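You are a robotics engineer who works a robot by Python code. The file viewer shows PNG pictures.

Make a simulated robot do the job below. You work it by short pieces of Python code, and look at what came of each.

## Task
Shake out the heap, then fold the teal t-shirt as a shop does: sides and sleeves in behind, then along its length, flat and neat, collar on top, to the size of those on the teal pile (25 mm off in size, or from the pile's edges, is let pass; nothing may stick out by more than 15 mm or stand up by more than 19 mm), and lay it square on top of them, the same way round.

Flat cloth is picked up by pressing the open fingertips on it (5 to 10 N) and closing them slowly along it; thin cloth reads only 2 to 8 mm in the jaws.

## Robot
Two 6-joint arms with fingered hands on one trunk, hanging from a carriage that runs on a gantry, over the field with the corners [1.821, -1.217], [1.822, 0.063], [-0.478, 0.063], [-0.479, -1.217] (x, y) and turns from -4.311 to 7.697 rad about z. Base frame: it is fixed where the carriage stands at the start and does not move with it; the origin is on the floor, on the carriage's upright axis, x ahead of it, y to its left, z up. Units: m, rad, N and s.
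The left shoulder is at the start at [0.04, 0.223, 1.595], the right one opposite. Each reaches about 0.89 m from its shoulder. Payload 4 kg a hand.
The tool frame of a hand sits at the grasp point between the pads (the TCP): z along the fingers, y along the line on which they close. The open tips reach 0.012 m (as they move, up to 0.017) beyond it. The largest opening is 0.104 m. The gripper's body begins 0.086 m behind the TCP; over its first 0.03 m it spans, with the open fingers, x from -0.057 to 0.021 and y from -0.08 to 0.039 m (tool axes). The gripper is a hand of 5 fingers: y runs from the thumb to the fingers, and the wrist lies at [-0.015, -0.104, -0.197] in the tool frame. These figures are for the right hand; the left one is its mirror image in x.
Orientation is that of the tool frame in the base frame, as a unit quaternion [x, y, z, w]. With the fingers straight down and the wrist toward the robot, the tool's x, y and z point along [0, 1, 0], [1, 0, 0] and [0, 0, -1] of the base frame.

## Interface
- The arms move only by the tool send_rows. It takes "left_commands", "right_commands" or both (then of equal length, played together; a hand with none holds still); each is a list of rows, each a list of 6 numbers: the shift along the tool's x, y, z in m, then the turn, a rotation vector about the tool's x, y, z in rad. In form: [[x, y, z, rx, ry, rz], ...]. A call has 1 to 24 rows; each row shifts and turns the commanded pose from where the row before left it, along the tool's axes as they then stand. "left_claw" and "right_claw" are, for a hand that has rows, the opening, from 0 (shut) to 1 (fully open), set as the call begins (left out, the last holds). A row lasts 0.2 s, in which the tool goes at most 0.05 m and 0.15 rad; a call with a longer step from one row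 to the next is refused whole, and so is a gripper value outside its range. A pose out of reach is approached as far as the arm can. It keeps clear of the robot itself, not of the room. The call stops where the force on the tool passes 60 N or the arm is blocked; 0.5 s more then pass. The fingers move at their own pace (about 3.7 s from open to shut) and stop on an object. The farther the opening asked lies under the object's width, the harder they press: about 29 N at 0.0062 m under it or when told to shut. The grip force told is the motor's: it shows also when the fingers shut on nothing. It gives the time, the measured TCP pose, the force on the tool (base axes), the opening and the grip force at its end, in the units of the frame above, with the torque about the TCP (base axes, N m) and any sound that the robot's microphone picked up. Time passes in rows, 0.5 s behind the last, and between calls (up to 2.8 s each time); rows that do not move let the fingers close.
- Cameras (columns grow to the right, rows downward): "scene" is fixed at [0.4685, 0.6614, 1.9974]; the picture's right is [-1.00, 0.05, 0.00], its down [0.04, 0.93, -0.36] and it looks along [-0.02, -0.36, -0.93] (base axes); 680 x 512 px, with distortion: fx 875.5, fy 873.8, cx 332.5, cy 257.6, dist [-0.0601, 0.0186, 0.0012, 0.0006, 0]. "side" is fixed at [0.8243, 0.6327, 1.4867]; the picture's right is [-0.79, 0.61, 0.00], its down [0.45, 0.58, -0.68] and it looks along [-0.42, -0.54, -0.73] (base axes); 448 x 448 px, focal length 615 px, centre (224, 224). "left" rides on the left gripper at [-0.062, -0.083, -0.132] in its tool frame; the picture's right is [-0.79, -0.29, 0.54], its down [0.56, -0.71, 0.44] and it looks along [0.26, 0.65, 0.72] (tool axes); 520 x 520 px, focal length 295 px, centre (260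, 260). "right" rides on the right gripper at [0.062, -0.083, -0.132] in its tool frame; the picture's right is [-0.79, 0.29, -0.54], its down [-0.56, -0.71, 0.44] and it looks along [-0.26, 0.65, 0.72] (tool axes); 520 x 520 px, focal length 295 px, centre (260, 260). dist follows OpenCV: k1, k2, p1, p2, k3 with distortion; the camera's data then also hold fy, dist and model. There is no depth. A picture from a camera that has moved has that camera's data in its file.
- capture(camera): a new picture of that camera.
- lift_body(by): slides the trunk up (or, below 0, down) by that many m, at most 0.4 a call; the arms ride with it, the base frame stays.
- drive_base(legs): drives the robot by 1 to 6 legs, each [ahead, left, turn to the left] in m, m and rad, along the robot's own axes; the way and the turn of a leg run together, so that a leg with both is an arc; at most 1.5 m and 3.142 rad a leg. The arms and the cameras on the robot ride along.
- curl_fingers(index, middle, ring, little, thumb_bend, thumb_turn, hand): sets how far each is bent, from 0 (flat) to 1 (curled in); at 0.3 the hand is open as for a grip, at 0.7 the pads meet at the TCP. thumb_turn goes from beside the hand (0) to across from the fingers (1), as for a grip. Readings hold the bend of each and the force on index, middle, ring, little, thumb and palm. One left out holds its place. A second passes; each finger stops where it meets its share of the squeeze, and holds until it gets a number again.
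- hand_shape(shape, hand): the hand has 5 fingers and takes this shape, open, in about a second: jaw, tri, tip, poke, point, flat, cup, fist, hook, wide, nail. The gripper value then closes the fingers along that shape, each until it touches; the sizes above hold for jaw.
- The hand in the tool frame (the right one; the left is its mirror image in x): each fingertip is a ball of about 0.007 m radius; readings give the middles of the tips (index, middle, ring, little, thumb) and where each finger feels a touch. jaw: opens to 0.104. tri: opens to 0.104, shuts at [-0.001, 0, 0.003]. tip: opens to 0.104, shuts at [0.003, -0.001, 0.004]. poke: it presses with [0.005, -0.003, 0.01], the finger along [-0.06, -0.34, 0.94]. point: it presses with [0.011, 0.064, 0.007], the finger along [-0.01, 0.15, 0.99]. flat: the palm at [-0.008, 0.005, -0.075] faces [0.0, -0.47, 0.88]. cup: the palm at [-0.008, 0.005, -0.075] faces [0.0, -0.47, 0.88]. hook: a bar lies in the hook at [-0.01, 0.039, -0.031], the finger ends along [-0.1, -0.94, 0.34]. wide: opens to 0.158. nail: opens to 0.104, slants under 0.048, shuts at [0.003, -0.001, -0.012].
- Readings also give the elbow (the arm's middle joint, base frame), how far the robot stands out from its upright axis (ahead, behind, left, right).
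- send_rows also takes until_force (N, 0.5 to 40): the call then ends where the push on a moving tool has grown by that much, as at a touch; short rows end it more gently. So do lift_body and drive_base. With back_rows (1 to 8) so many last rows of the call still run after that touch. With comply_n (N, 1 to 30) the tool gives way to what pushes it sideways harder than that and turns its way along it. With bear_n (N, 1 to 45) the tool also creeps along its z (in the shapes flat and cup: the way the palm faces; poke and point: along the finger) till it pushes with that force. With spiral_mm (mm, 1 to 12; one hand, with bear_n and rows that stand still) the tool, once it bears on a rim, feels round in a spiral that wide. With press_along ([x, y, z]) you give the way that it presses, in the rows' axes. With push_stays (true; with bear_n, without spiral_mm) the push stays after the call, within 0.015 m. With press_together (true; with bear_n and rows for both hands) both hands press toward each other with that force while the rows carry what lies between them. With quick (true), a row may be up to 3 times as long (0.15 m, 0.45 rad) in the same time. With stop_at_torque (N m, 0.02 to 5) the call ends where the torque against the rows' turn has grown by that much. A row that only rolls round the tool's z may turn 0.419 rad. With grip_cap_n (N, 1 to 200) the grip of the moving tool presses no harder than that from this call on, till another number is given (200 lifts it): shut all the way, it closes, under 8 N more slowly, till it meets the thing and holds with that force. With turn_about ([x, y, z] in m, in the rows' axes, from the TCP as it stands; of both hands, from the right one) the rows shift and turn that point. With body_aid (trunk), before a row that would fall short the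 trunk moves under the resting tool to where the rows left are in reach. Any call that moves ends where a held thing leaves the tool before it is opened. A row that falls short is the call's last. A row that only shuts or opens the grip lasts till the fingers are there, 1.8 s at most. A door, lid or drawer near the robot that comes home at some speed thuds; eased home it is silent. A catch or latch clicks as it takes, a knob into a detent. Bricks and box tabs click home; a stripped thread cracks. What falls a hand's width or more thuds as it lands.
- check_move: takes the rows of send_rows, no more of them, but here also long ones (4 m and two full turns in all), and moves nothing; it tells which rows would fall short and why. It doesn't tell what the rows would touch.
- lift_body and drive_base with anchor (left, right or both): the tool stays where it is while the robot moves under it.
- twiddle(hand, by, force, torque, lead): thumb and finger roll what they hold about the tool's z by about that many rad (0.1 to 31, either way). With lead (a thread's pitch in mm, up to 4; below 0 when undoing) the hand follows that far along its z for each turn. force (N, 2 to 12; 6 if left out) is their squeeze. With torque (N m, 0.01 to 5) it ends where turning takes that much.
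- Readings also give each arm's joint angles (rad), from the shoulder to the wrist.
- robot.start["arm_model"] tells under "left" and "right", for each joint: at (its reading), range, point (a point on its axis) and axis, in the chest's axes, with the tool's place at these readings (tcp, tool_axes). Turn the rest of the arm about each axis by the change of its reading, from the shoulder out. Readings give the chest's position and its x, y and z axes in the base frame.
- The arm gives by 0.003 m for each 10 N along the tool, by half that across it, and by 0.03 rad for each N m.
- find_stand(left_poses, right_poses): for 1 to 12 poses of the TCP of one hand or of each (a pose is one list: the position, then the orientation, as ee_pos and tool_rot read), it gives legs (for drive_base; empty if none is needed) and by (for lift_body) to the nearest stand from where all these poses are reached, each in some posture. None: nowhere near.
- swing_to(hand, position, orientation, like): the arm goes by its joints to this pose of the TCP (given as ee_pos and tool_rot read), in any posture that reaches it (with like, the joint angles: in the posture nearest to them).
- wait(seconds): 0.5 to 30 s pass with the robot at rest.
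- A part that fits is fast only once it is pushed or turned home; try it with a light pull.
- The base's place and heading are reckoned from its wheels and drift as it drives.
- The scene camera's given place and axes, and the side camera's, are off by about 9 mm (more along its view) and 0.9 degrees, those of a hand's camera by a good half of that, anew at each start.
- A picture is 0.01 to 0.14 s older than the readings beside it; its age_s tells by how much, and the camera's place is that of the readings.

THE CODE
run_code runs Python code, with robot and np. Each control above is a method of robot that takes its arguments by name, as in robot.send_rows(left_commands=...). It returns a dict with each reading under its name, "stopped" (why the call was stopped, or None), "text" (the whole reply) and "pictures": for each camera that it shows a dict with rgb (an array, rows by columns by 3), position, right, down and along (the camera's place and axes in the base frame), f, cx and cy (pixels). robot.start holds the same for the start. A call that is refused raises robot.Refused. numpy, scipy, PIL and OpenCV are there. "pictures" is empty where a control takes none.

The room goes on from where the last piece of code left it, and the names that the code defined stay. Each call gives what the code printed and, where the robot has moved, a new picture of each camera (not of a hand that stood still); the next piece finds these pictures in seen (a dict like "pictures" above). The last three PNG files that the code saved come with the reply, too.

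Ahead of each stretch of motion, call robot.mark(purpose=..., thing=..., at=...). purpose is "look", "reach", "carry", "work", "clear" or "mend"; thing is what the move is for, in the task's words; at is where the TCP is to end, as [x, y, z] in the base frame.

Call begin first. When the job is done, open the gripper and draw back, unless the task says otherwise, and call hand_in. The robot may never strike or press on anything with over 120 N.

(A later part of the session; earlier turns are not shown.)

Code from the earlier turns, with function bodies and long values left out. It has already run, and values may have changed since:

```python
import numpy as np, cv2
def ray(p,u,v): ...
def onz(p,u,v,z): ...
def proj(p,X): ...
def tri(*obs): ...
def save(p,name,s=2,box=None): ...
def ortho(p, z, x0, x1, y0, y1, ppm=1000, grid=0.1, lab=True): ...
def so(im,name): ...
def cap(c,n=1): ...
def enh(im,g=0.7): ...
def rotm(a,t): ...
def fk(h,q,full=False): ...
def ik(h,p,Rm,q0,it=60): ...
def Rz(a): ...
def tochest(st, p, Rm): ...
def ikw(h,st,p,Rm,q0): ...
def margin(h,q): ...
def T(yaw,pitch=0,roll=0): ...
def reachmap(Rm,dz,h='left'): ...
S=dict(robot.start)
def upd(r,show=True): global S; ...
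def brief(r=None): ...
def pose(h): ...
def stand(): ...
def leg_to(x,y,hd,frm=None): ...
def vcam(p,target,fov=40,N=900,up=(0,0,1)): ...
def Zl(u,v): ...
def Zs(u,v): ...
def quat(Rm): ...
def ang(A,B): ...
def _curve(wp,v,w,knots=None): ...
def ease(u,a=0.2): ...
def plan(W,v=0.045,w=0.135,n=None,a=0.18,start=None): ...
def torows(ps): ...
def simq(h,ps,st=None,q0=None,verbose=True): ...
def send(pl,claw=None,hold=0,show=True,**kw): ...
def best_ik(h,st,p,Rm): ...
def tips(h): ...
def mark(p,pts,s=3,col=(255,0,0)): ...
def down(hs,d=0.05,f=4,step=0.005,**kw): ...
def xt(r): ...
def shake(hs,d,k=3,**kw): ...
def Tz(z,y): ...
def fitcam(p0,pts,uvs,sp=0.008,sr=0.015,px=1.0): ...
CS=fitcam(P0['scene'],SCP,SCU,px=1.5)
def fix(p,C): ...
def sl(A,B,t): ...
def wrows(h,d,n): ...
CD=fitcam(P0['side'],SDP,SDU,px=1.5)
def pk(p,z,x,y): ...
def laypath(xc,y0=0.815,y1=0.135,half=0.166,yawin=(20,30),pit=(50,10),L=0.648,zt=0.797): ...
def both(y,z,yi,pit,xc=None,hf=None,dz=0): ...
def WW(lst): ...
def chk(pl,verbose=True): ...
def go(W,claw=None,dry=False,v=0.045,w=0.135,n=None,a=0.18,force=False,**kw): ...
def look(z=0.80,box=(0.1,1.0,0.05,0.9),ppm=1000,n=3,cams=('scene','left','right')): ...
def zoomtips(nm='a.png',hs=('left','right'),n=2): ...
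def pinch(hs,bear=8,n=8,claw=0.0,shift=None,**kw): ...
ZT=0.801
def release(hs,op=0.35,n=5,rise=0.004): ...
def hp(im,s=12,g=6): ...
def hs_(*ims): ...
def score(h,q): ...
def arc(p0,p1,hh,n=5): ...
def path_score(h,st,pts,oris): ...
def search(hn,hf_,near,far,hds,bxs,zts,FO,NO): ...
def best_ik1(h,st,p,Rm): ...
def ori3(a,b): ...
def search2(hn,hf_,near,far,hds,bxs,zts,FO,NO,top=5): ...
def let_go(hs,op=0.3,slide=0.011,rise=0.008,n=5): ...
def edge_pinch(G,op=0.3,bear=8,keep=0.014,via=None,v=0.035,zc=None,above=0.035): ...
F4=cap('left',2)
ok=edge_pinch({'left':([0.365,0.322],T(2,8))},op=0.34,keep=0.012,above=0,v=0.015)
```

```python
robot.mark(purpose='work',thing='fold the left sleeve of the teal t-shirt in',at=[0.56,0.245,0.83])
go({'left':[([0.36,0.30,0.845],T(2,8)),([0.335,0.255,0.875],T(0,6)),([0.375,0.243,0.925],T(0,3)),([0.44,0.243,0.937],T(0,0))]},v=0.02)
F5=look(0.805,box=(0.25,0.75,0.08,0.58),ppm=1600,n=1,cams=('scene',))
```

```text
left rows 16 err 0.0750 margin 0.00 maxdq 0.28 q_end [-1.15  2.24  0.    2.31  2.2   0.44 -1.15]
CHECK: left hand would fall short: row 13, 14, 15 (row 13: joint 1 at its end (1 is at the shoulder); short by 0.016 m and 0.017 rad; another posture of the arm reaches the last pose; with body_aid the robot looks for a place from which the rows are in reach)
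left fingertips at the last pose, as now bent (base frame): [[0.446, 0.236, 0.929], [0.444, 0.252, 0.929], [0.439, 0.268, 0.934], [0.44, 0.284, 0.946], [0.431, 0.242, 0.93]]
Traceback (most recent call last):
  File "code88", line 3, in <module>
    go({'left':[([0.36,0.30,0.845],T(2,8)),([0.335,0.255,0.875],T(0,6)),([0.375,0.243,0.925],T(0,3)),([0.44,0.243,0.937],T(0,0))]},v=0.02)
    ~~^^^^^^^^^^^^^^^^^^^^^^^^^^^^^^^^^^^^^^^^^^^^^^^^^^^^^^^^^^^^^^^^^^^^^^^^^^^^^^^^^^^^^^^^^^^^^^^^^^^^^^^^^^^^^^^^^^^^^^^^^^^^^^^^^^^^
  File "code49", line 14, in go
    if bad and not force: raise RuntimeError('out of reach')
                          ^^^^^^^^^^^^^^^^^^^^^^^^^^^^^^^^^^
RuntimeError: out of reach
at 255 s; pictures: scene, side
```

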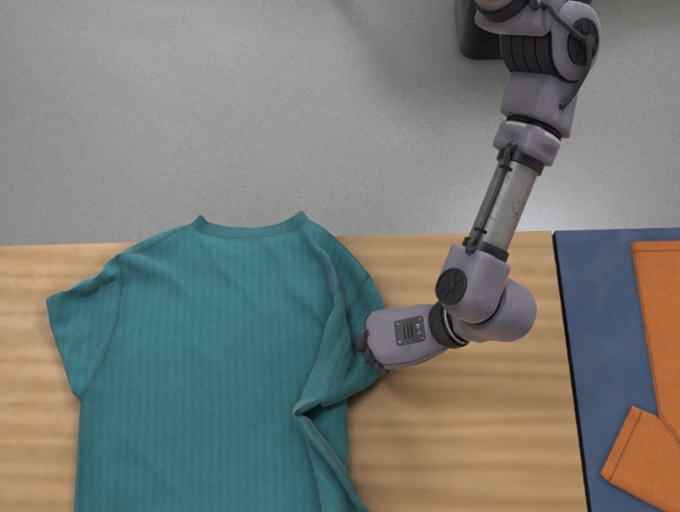

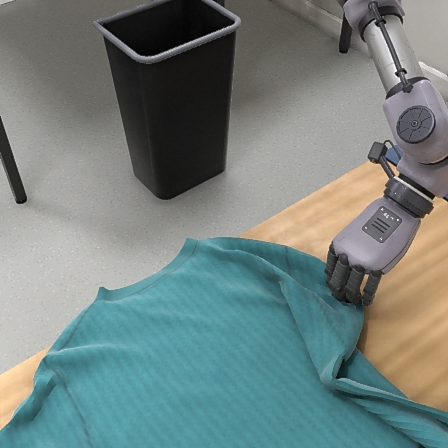

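```python
pts=[[0.36,0.30,0.845],[0.335,0.255,0.875],[0.375,0.243,0.925],[0.44,0.243,0.937],[0.52,0.245,0.90],[0.56,0.245,0.832]]
st=stand()
for dz in (0,0.06,0.1):
  for yw in (0,-15,-30):
    for rl in (0,-15):
      W={'left':[(p,T(2+(yw-2)*min(1,(i+1)/2),max(0,8-3*i),rl*min(1,(i+1)/2))) for i,p in enumerate(pts)]}
      pl=plan(W,v=0.02);q0=ikw('left',st[:3]+(st[3]+dz,),*pose('left'),S['left_joint angles'])[0]
      e,mm,dq,q=simq('left',pl['left'],st[:3]+(st[3]+dz,),q0,False);print(dz,yw,rl,round(e,3),round(mm,2),round(dq,2),q.round(2))
```

```text
0 0 0 0.347 0.0 0.28 [-1.15  2.57  0.    2.23  2.28  1.09 -0.79]
0 0 -15 0.0 0.33 0.13 [-0.19  0.13  0.    1.82  0.81 -1.54 -1.02]
0 -15 0 0.0 0.24 0.16 [-0.25  0.08  0.    1.9   0.71 -1.53 -1.37]
0 -15 -15 0.0 0.21 0.11 [-0.1   0.1   0.    1.74  0.78 -1.72 -1.23]
0 -30 0 0.0 0.23 0.13 [-0.17  0.06  0.    1.84  0.71 -1.7  -1.58]
0 -30 -15 0.0 0.0 0.12 [-0.02  0.04  0.    1.66  0.69 -1.89 -1.45]
0.06 0 0 0.0 0.38 0.12 [-0.28  0.05  0.    1.74  0.67 -1.22 -1.29]
0.06 0 -15 0.0 0.51 0.1 [-0.14  0.11  0.    1.59  0.8  -1.41 -1.16]
0.06 -15 0 0.0 0.42 0.1 [-0.21  0.06  0.    1.68  0.71 -1.39 -1.5 ]
0.06 -15 -15 0.0 0.31 0.1 [-0.05  0.08  0.    1.5   0.75 -1.58 -1.37]
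0.06 -30 0 0.0 0.34 0.1 [-0.13  0.05  0.    1.61  0.69 -1.56 -1.71]
0.06 -30 -15 0.0 0.11 0.12 [ 0.03  0.03  0.    1.4   0.65 -1.73 -1.58]
0.1 0 0 0.0 0.45 0.11 [-0.24  0.05  0.    1.57  0.7  -1.13 -1.38]
0.1 0 -15 0.0 0.5 0.11 [-0.09  0.09  0.    1.4   0.81 -1.32 -1.26]
0.1 -15 0 0.0 0.46 0.11 [-0.16  0.05  0.    1.5   0.72 -1.29 -1.59]
0.1 -15 -15 0.0 0.37 0.12 [ 0.    0.07  0.    1.3   0.75 -1.48 -1.47]
0.1 -30 0 0.0 0.41 0.11 [-0.08  0.04  0.    1.43  0.69 -1.45 -1.79]
0.1 -30 -15 0.0 0.18 0.12 [ 0.09  0.02  0.    1.19  0.64 -1.61 -1.67]
at 255 s; pictures: none, as the robot has not moved
```

```python
W={'left':[(p,T(2+(-8-2)*min(1,(i+1)/2),max(0,8-3*i),-12*min(1,(i+1)/2))) for i,p in enumerate(pts)]}
go(W,v=0.021,a=0.12)
F5=look(0.805,box=(0.25,0.75,0.08,0.58),ppm=1600,n=1,cams=('scene','side'))
```

```text
left rows 24 err 0.0002 margin 0.33 maxdq 0.13 q_end [-0.17  0.11  0.    1.82  0.78 -1.6  -1.15]
  >> ["left joints allow a turn about the tool's z of: [0.698, -1.047]"]
t 260.0 stopped None base [0.6075, -0.1087, 1.149] chest z 1.4105
  left [0.56, 0.2447, 0.8291] F [-0.1, 0.5, 1.4] w 0.0 ff 28.7 q [-0.171, 0.106, 0.0, 1.806, 0.78, -1.595, -1.162]
  right [1.1256, 0.2858, 1.1498] F [-0.1, -0.2, -0.6] w 0.0346 ff 0.0 q [0.553, 0.452, 0.0, 1.801, 0.963, -1.702, -0.463]
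at 261 s; pictures: scene, left, side, a.png, b.png
```

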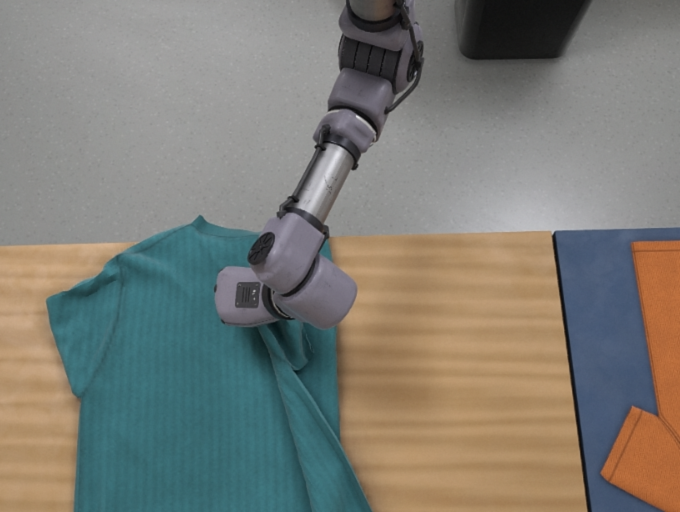

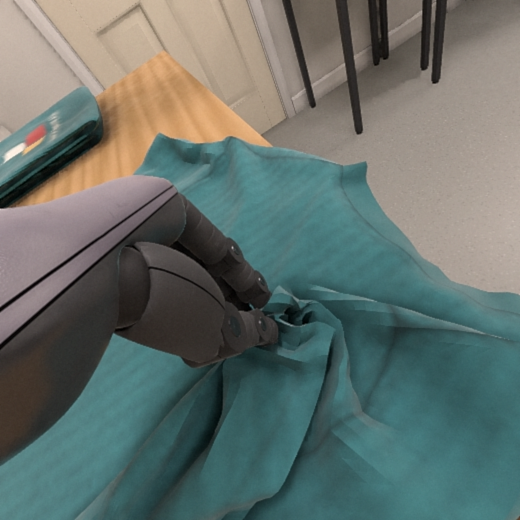

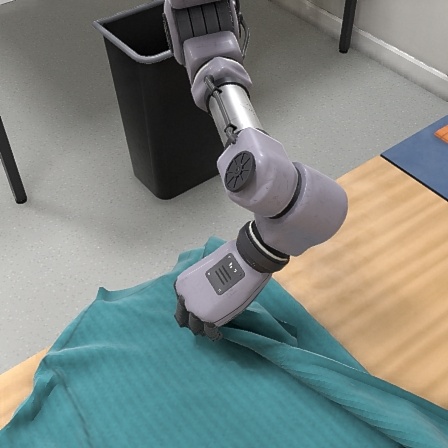

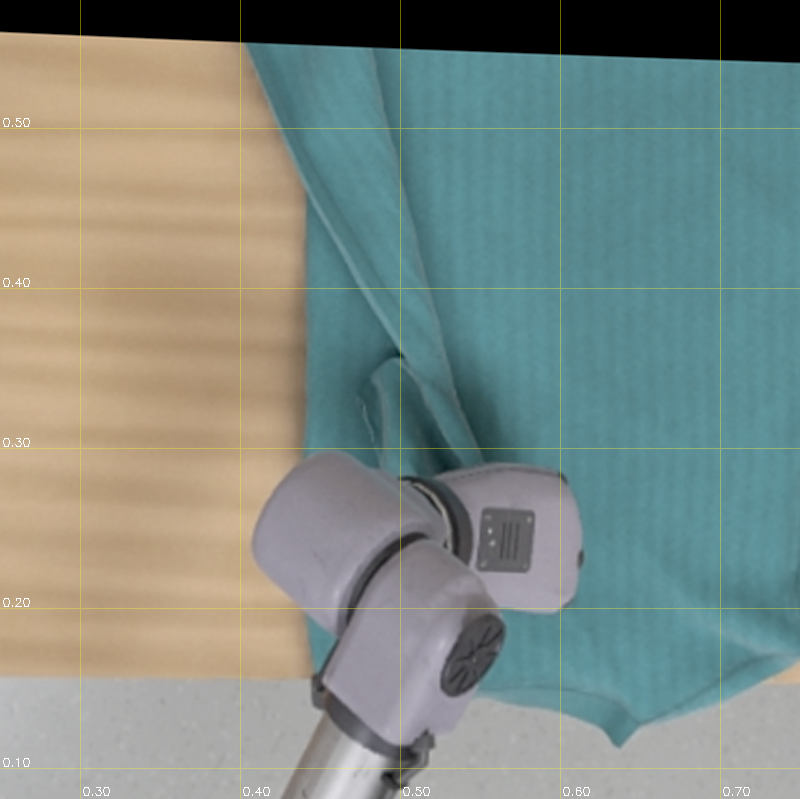

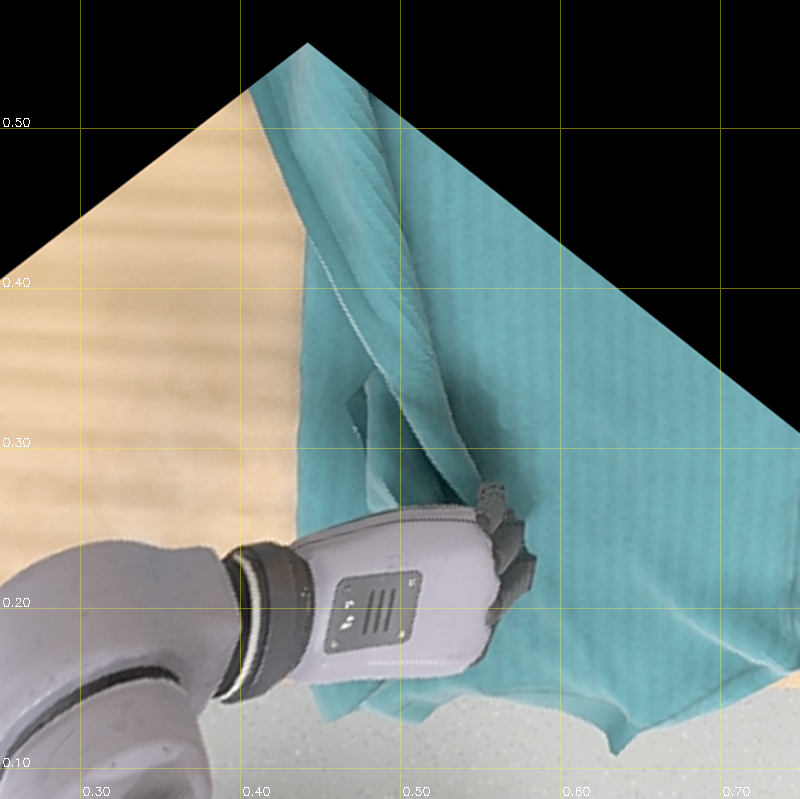

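```python
brief()
```

```text
t 260.0 stopped None base [0.6075, -0.1087, 1.149] chest z 1.4105
  left [0.56, 0.2447, 0.8291] F [-0.1, 0.5, 1.4] w 0.0 ff 28.7 q [-0.171, 0.106, 0.0, 1.806, 0.78, -1.595, -1.162]
  right [1.1256, 0.2858, 1.1498] F [-0.1, -0.2, -0.6] w 0.0346 ff 0.0 q [0.553, 0.452, 0.0, 1.801, 0.963, -1.702, -0.463]
at 261 s; pictures: none, as the robot has not moved
```

```python
P=look(z=0.805,box=(0.15,1.0,0.05,0.9),ppm=1000,n=3,cams=('scene','left','right'))
```

```text
at 261 s; pictures: a.png, b.png, c.png
```

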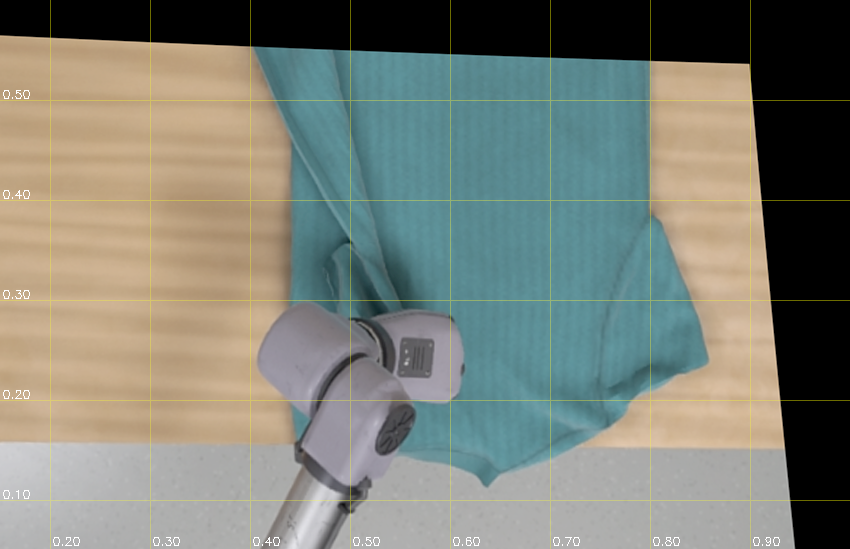

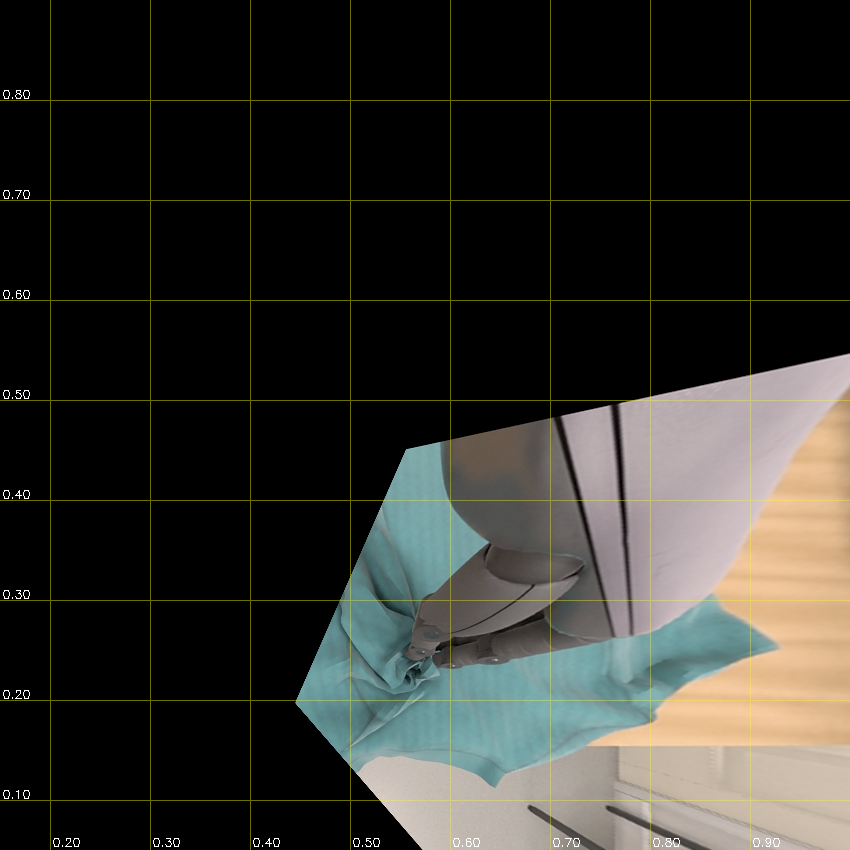

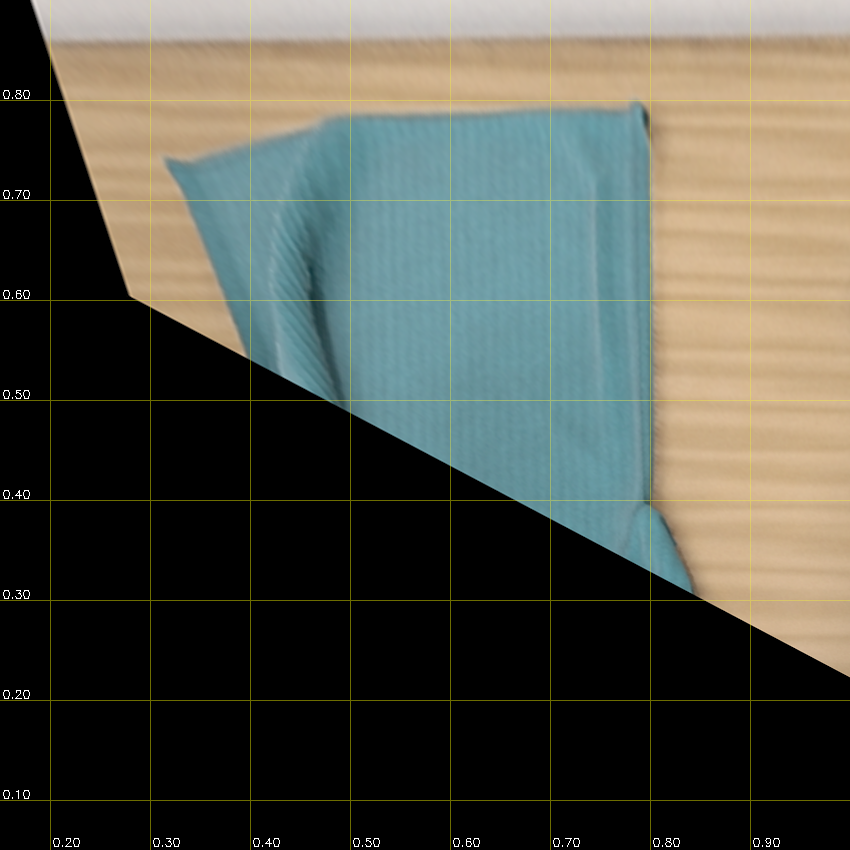

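```python
print(stand())
pts=[np.array(p) for p in [(0.335,0.705,0.81),(0.36,0.73,0.88),(0.44,0.755,0.91),(0.52,0.765,0.87),(0.55,0.765,0.825)]]
res=[]
for bx in (0.42,0.47,0.52,0.57,0.62):
  for hd in (50,58,66,74,82):
    for cz in (1.26,1.32,1.38):
        oris=[T(21,5),T(18,4),T(12,2),T(6,0),T(2,0)]
        s,q=path_score('left',(bx,0.055,np.radians(hd),cz),pts,oris)
        res.append((s,bx,hd,cz))
res.sort(reverse=True)
for r in res[:14]:print(np.round(r,3))
```

```text
(0.6087, -0.1072, 1.149, 1.4105)
[ 0.689  0.57  50.     1.32 ]
[ 0.638  0.52  50.     1.32 ]
[ 0.601  0.47  50.     1.32 ]
[ 0.537  0.62  58.     1.32 ]
[ 0.535  0.47  50.     1.26 ]
[ 0.526  0.42  50.     1.26 ]
[ 0.505  0.57  58.     1.32 ]
[ 0.488  0.62  50.     1.32 ]
[ 0.483  0.62  58.     1.26 ]
[ 0.473  0.47  58.     1.26 ]
[ 0.465  0.57  58.     1.26 ]
[ 0.461  0.52  58.     1.26 ]
[ 0.456  0.42  50.     1.32 ]
[ 0.421  0.52  58.     1.32 ]
at 261 s; pictures: none, as the robot has not moved
```

```python
p,Rm=pose('left')
robot.mark(purpose='clear',thing='left sleeve of the teal t-shirt',at=[0.50,0.36,0.99])
# open while the thumb stays put, then rise
r=let_go(['left'],op=0.34,slide=0.012,rise=0.004,n=6)
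p,Rm=pose('left')
go({'left':[(p+[0.004,0,0.035],Rm),(np.array([0.53,0.29,0.94]),T(5,0,-5)),(np.array([0.44,0.42,1.03]),T(25,0,0))]},v=0.04,a=0.25)
P=look(z=0.805,box=(0.15,1.0,0.05,0.9),ppm=1000,n=3,cams=('scene','left','right'))
```

```text
left rows 11 err 0.0001 margin 0.28 maxdq 0.16 q_end [-0.23  1.02  0.    2.15  1.14 -1.03 -0.27]
  >> ["left joints allow a turn about the tool's z of: [1.047, -2.443]"]
t 265.4 stopped None base [0.6075, -0.1087, 1.149] chest z 1.4105
  left [0.4417, 0.4192, 1.0312] F [-0.2, -0.2, 0.4] w 0.0365 ff 0.1 q [-0.22, 1.002, 0.0, 2.15, 1.133, -1.049, -0.274]
  right [1.1256, 0.2857, 1.1497] F [-0.7, -0.3, -0.8] w 0.0346 ff 0.0 q [0.553, 0.452, 0.0, 1.801, 0.963, -1.702, -0.463]
at 265 s; pictures: scene, left, side, a.png, b.png, c.png
```

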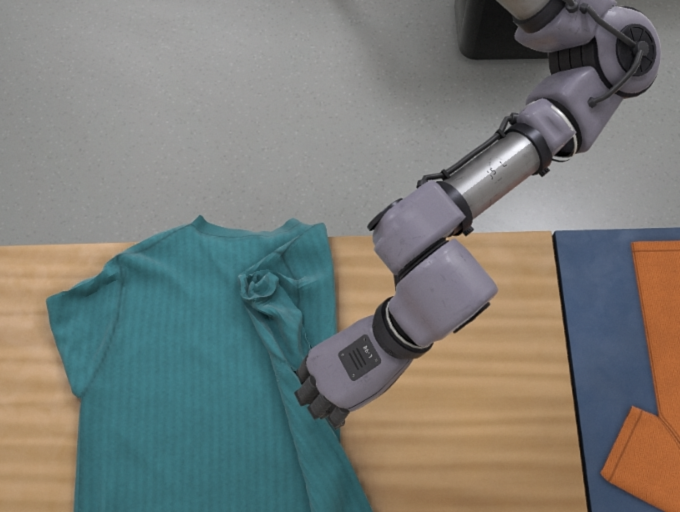

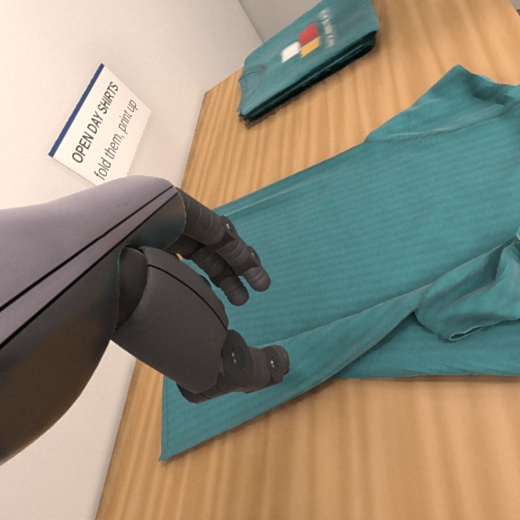

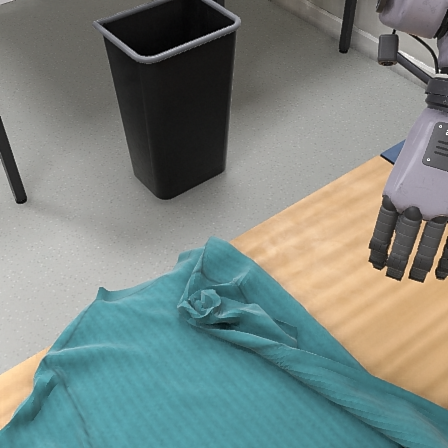

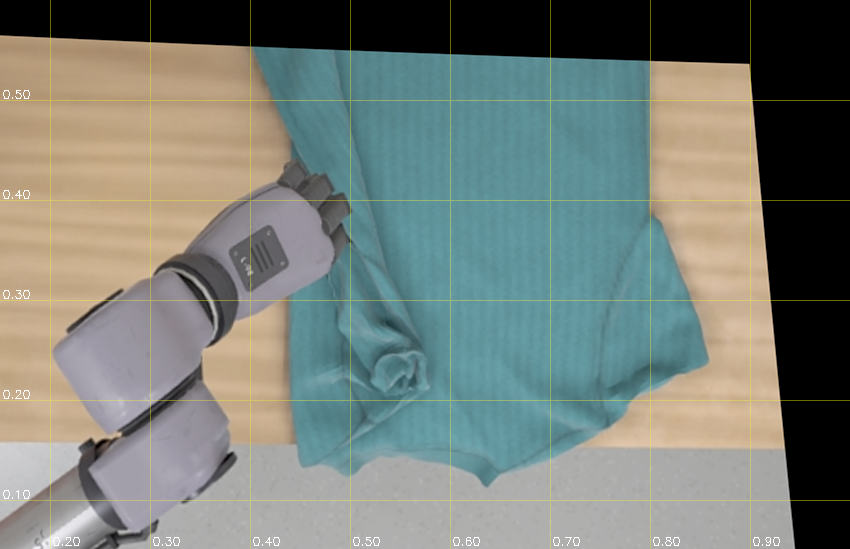

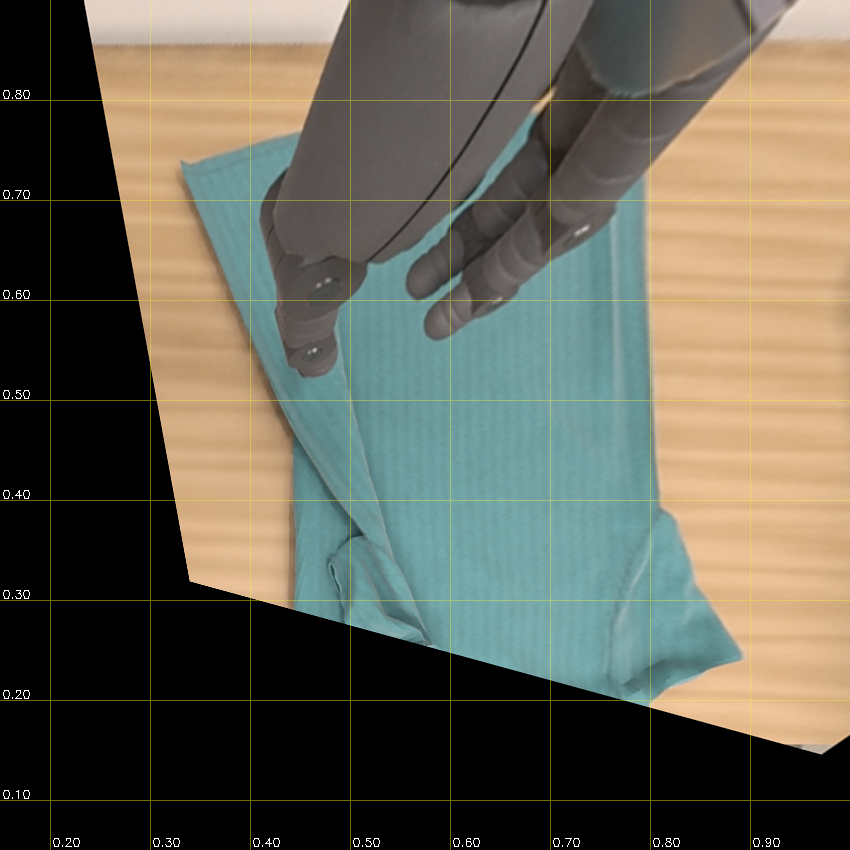

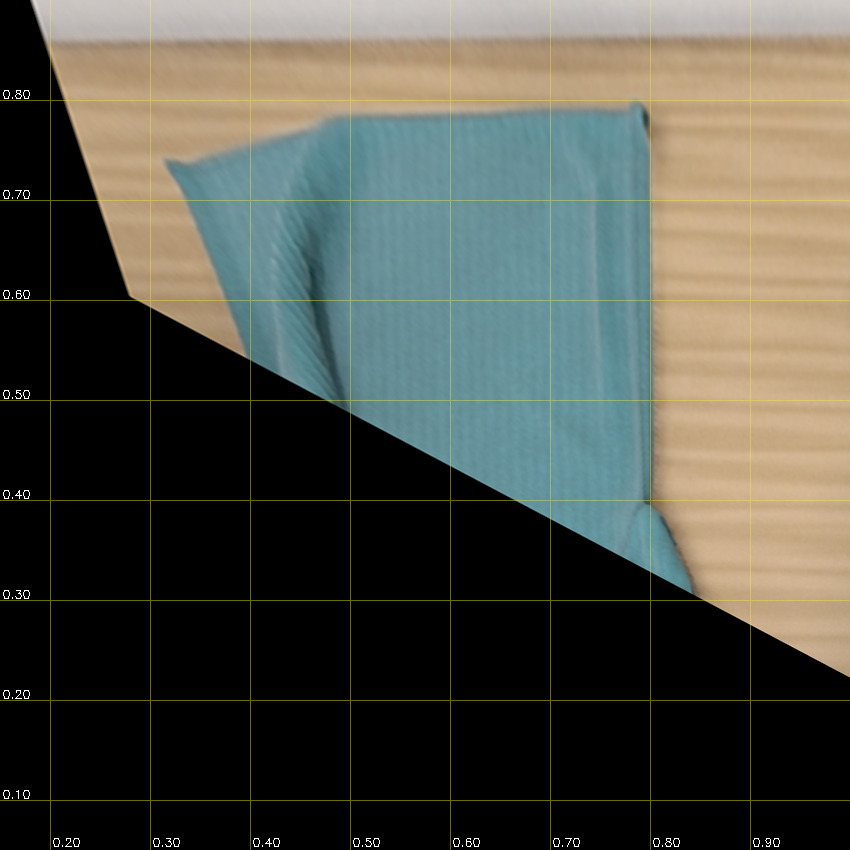

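```python
sc=fix(cap('scene',6),CS);sd=fix(cap('side',6),CD)
so(enh(ortho(sc,0.81,0.40,0.66,0.10,0.42,3000,grid=0.05),0.7),'a.png')
so(enh(ortho(sd,0.81,0.40,0.66,0.10,0.42,3000,grid=0.05),0.7),'b.png')
L=cap('left',4)
so(enh(ortho(L,0.803,0.28,0.58,0.5,0.82,2500,grid=0.05),0.7),'c.png')
```

```text
at 265 s; pictures: a.png, b.png, c.png
```

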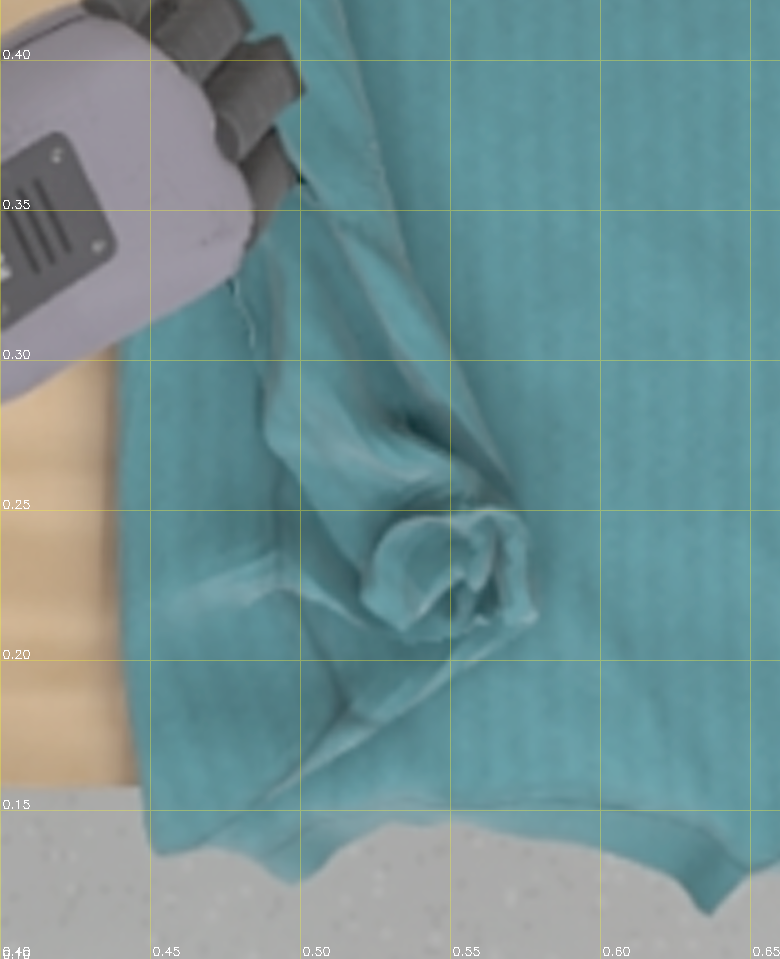

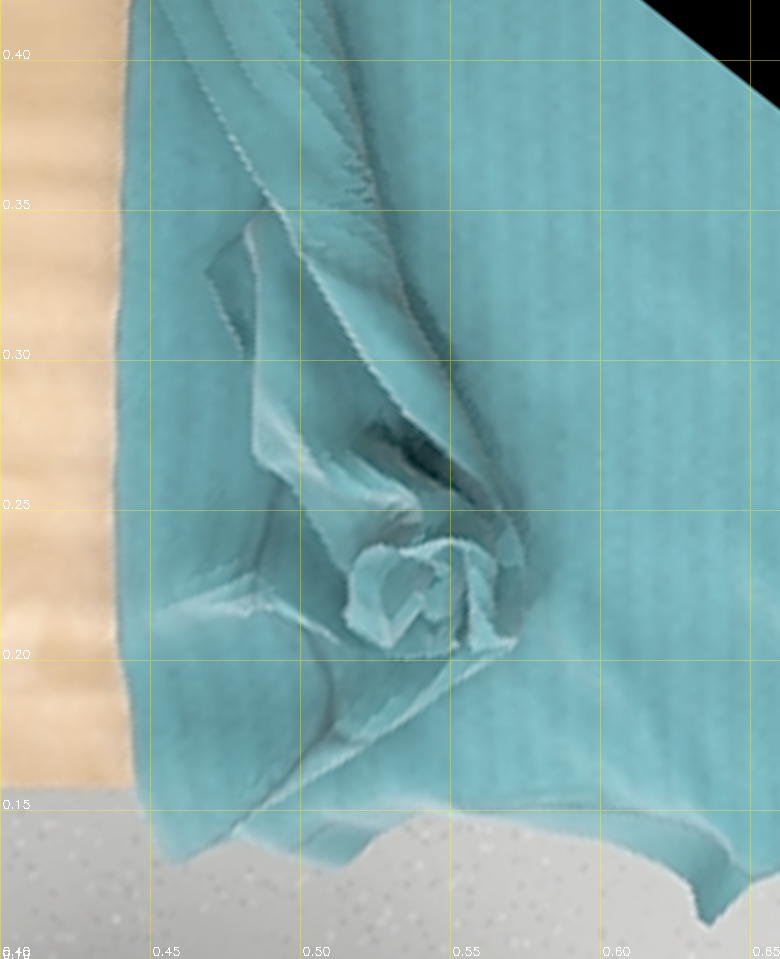

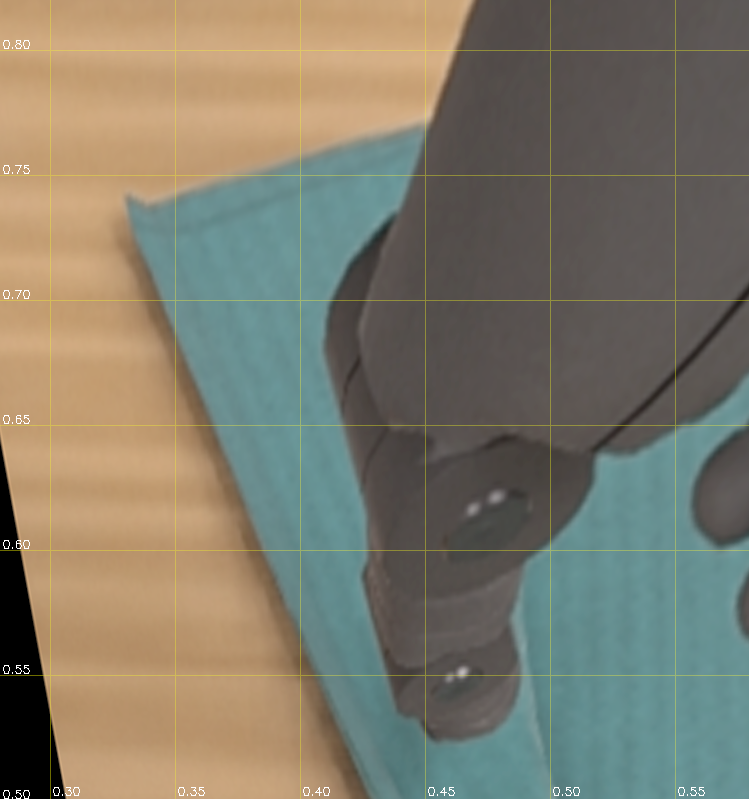

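```python
robot.mark(purpose='reach',thing='left hem corner of the teal t-shirt',at=[0.346,0.714,0.81])
r=upd(robot.drive_base(legs=[leg_to(0.59,0.052,np.radians(56))]),False)
r=upd(robot.lift_body(by=1.32-S['chest position'][2]))
P=look(z=0.803,box=(0.2,0.9,0.3,0.9),ppm=1400,n=3,cams=('left','right'))
```

```text
t 268.8 stopped None base [0.5888, 0.0562, 0.989] chest z 1.3202
  left [0.5106, 0.6002, 0.9408] F [-0.3, 0.2, 0.5] w 0.0365 ff 0.1 q [-0.222, 1.002, 0.0, 2.152, 1.131, -1.049, -0.272]
  right [1.1631, 0.3562, 1.06] F [-0.2, -0.1, -1.4] w 0.0346 ff 0.0 q [0.555, 0.452, 0.0, 1.801, 0.963, -1.702, -0.463]
at 269 s; pictures: scene, right, left, side, a.png, b.png
```

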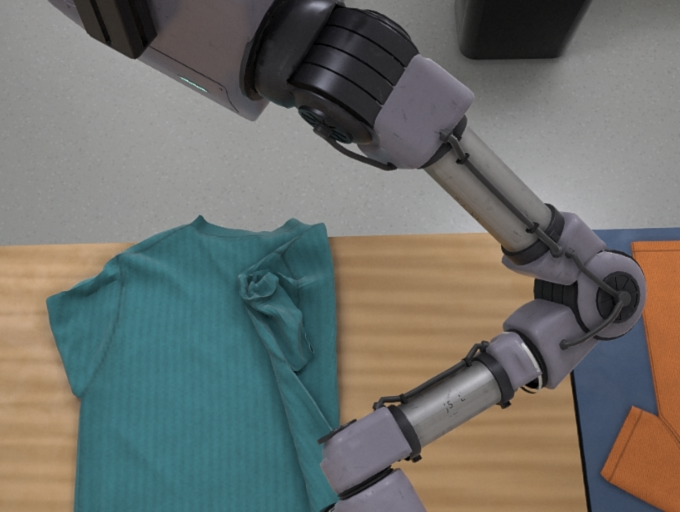

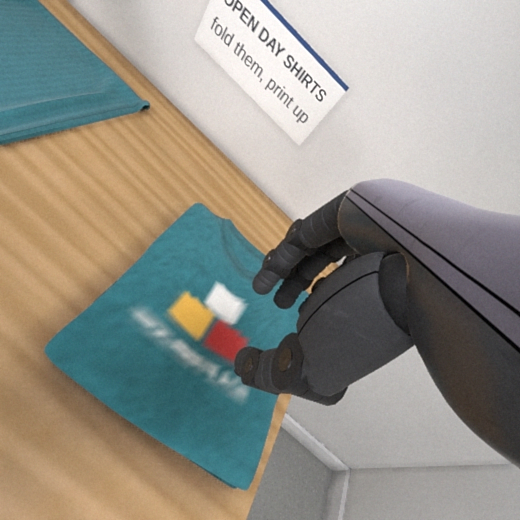

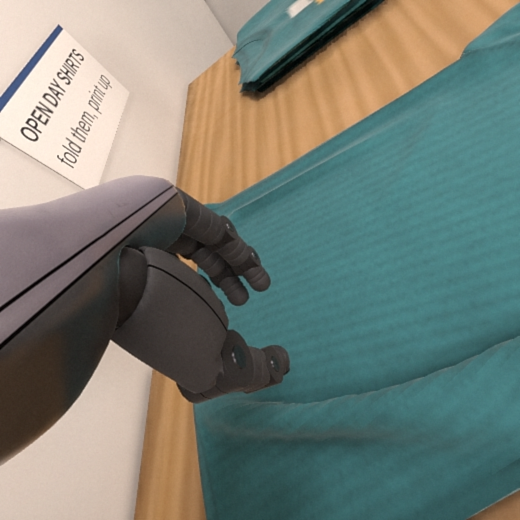

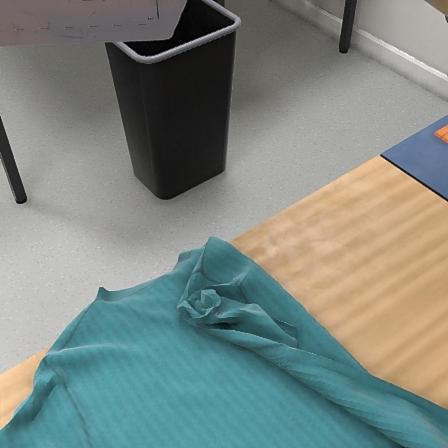

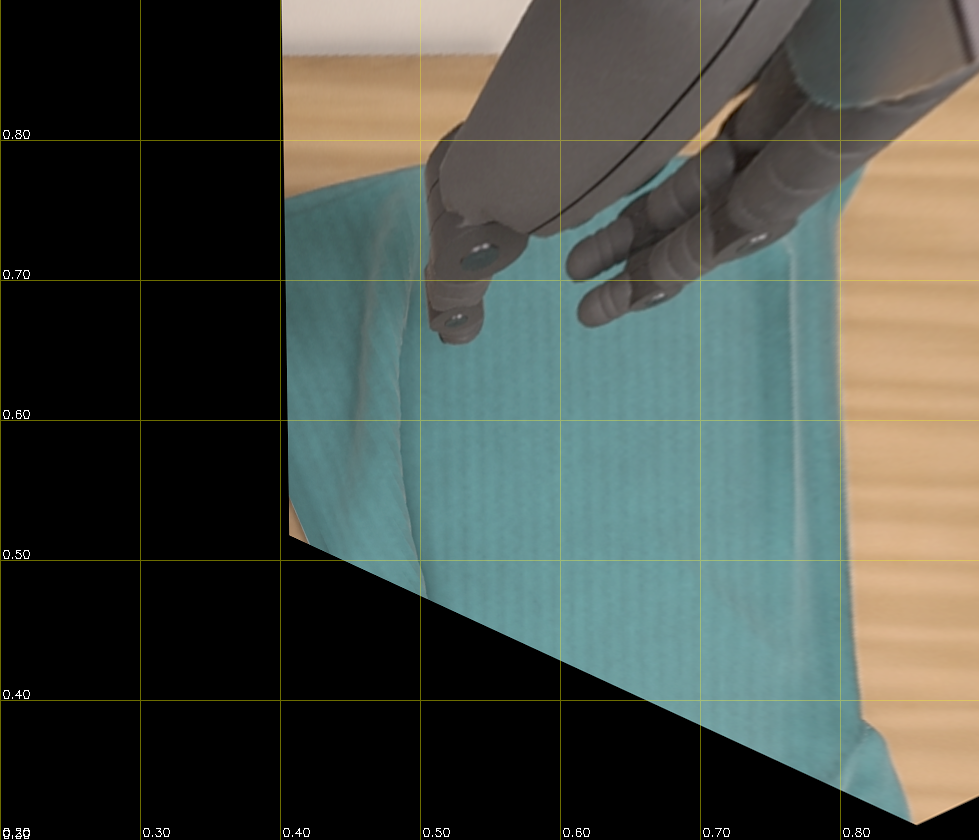

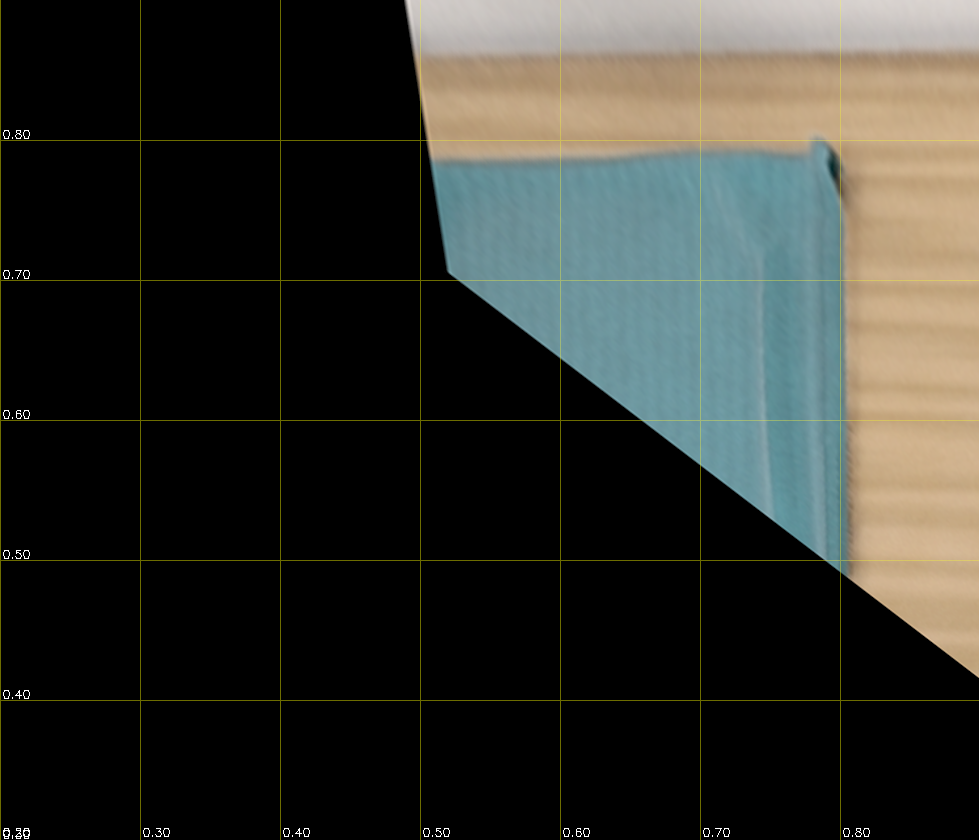

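```python
go({'left':[(np.array([0.42,0.68,0.90]),T(20,3)),(np.array([0.346,0.714,0.85]),T(22,5))]},claw={'left':0.32},v=0.045,a=0.25)
L=cap('left',4)
im=enh(ortho(L,0.804,0.26,0.50,0.60,0.82,3500,grid=0.02),0.7)
for t in tips('left'):
    cv2.circle(im,(int((t[0]-0.26)*3500),int((0.82-t[1])*3500)),24,(255,0,0),2)
so(im,'a.png')
```

```text
left rows 7 err 0.0002 margin 0.36 maxdq 0.18 q_end [-0.11  1.06  0.    1.39  1.72 -0.9  -1.05]
  >> ["left joints allow a turn about the tool's z of: [1.222, -3.316]"]
t 270.6 stopped None base [0.5887, 0.0562, 0.989] chest z 1.3202
  left [0.346, 0.7138, 0.8496] F [-0.3, -0.1, 0.4] w 0.0347 ff 0.0 q [-0.12, 1.063, 0.0, 1.389, 1.723, -0.895, -1.049]
  right [1.1628, 0.3562, 1.0594] F [-0.4, -0.6, -0.9] w 0.0346 ff 0.0 q [0.555, 0.452, 0.0, 1.799, 0.962, -1.702, -0.463]
at 271 s; pictures: scene, left, side, a.png
```

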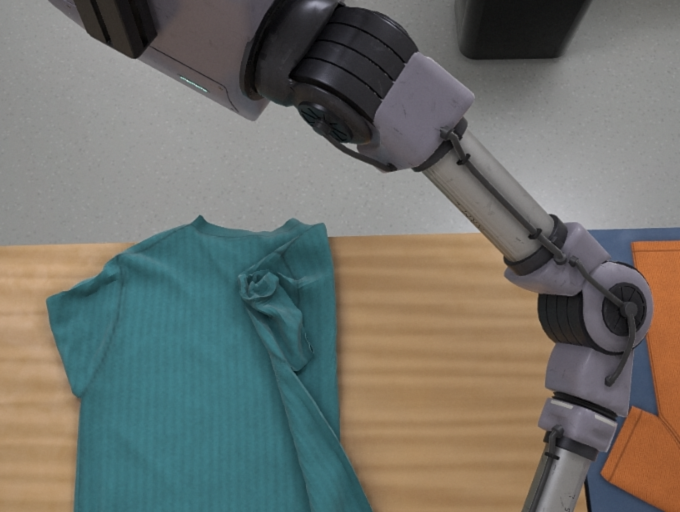

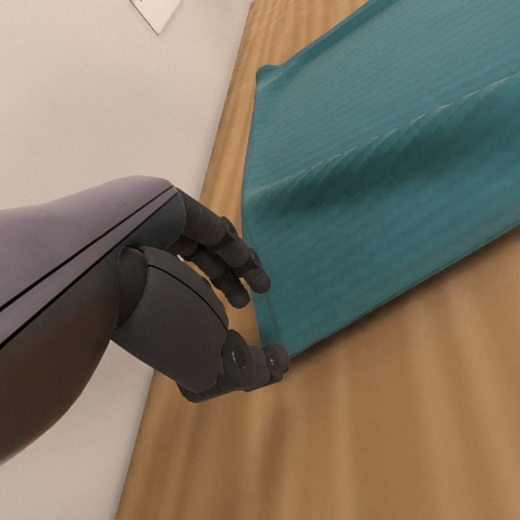

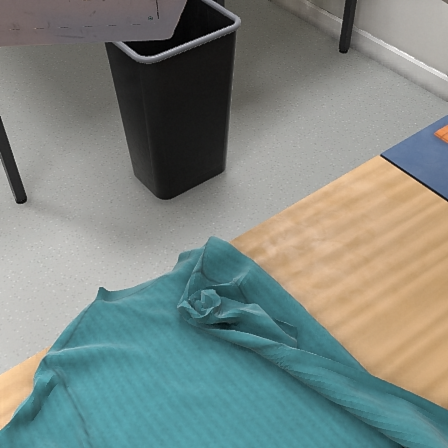

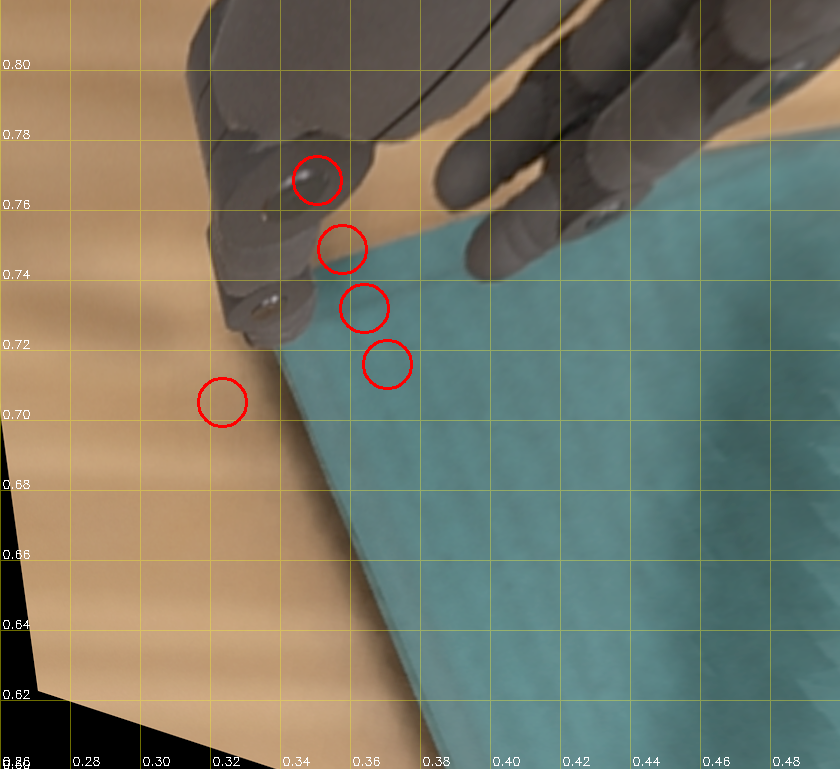

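```python
ok=edge_pinch({'left':((0.351,0.712),T(22,5))},op=0.32,bear=8,keep=0.012,above=0)
print(ok)
zoomtips('a.png',('left',))
```

```text
left rows 1 err 0.0001 margin 1.04 maxdq 0.11 q_end [-0.04  0.95  0.    1.3   1.64 -0.94 -1.11]
t 272.1 stopped None base [0.5887, 0.0562, 0.989] chest z 1.3203
  left [0.3504, 0.7123, 0.8143] F [-0.4, -1.6, 6.5] w 0.0338 ff 0.1 q [-0.049, 0.949, 0.0, 1.297, 1.632, -0.935, -1.108]
  right [1.1627, 0.3565, 1.0593] F [-0.6, -0.2, -1.0] w 0.0346 ff 0.0 q [0.555, 0.452, 0.0, 1.799, 0.962, -1.702, -0.464]
left ff [0.0, 0.1, 0.0, 0.0, 6.1, 0.1] tip y (i,m,t) [ 0.0235  0.0235 -0.0243] z [0.8124 0.8128 0.8095]
t 274.2 stopped None base [0.5888, 0.0562, 0.989] chest z 1.3202
  left [0.361, 0.7178, 0.8143] F [41.5, 22.0, 9.4] w 0.0 ff 29.6 q [-0.01, 0.922, 0.0, 1.286, 1.592, -0.956, -1.094]
  right [1.1624, 0.3567, 1.0591] F [-0.7, -0.1, -1.0] w 0.0346 ff 0.0 q [0.555, 0.452, 0.0, 1.799, 0.962, -1.702, -0.463]
left ff [0.0, 0.0, 0.0, 0.0, 1.5, 0.0] tip y (i,m,t) [ 0.0029  0.002  -0.0094] z [0.8103 0.8101 0.8094]
True
at 275 s; pictures: scene, left, side, a.png
```

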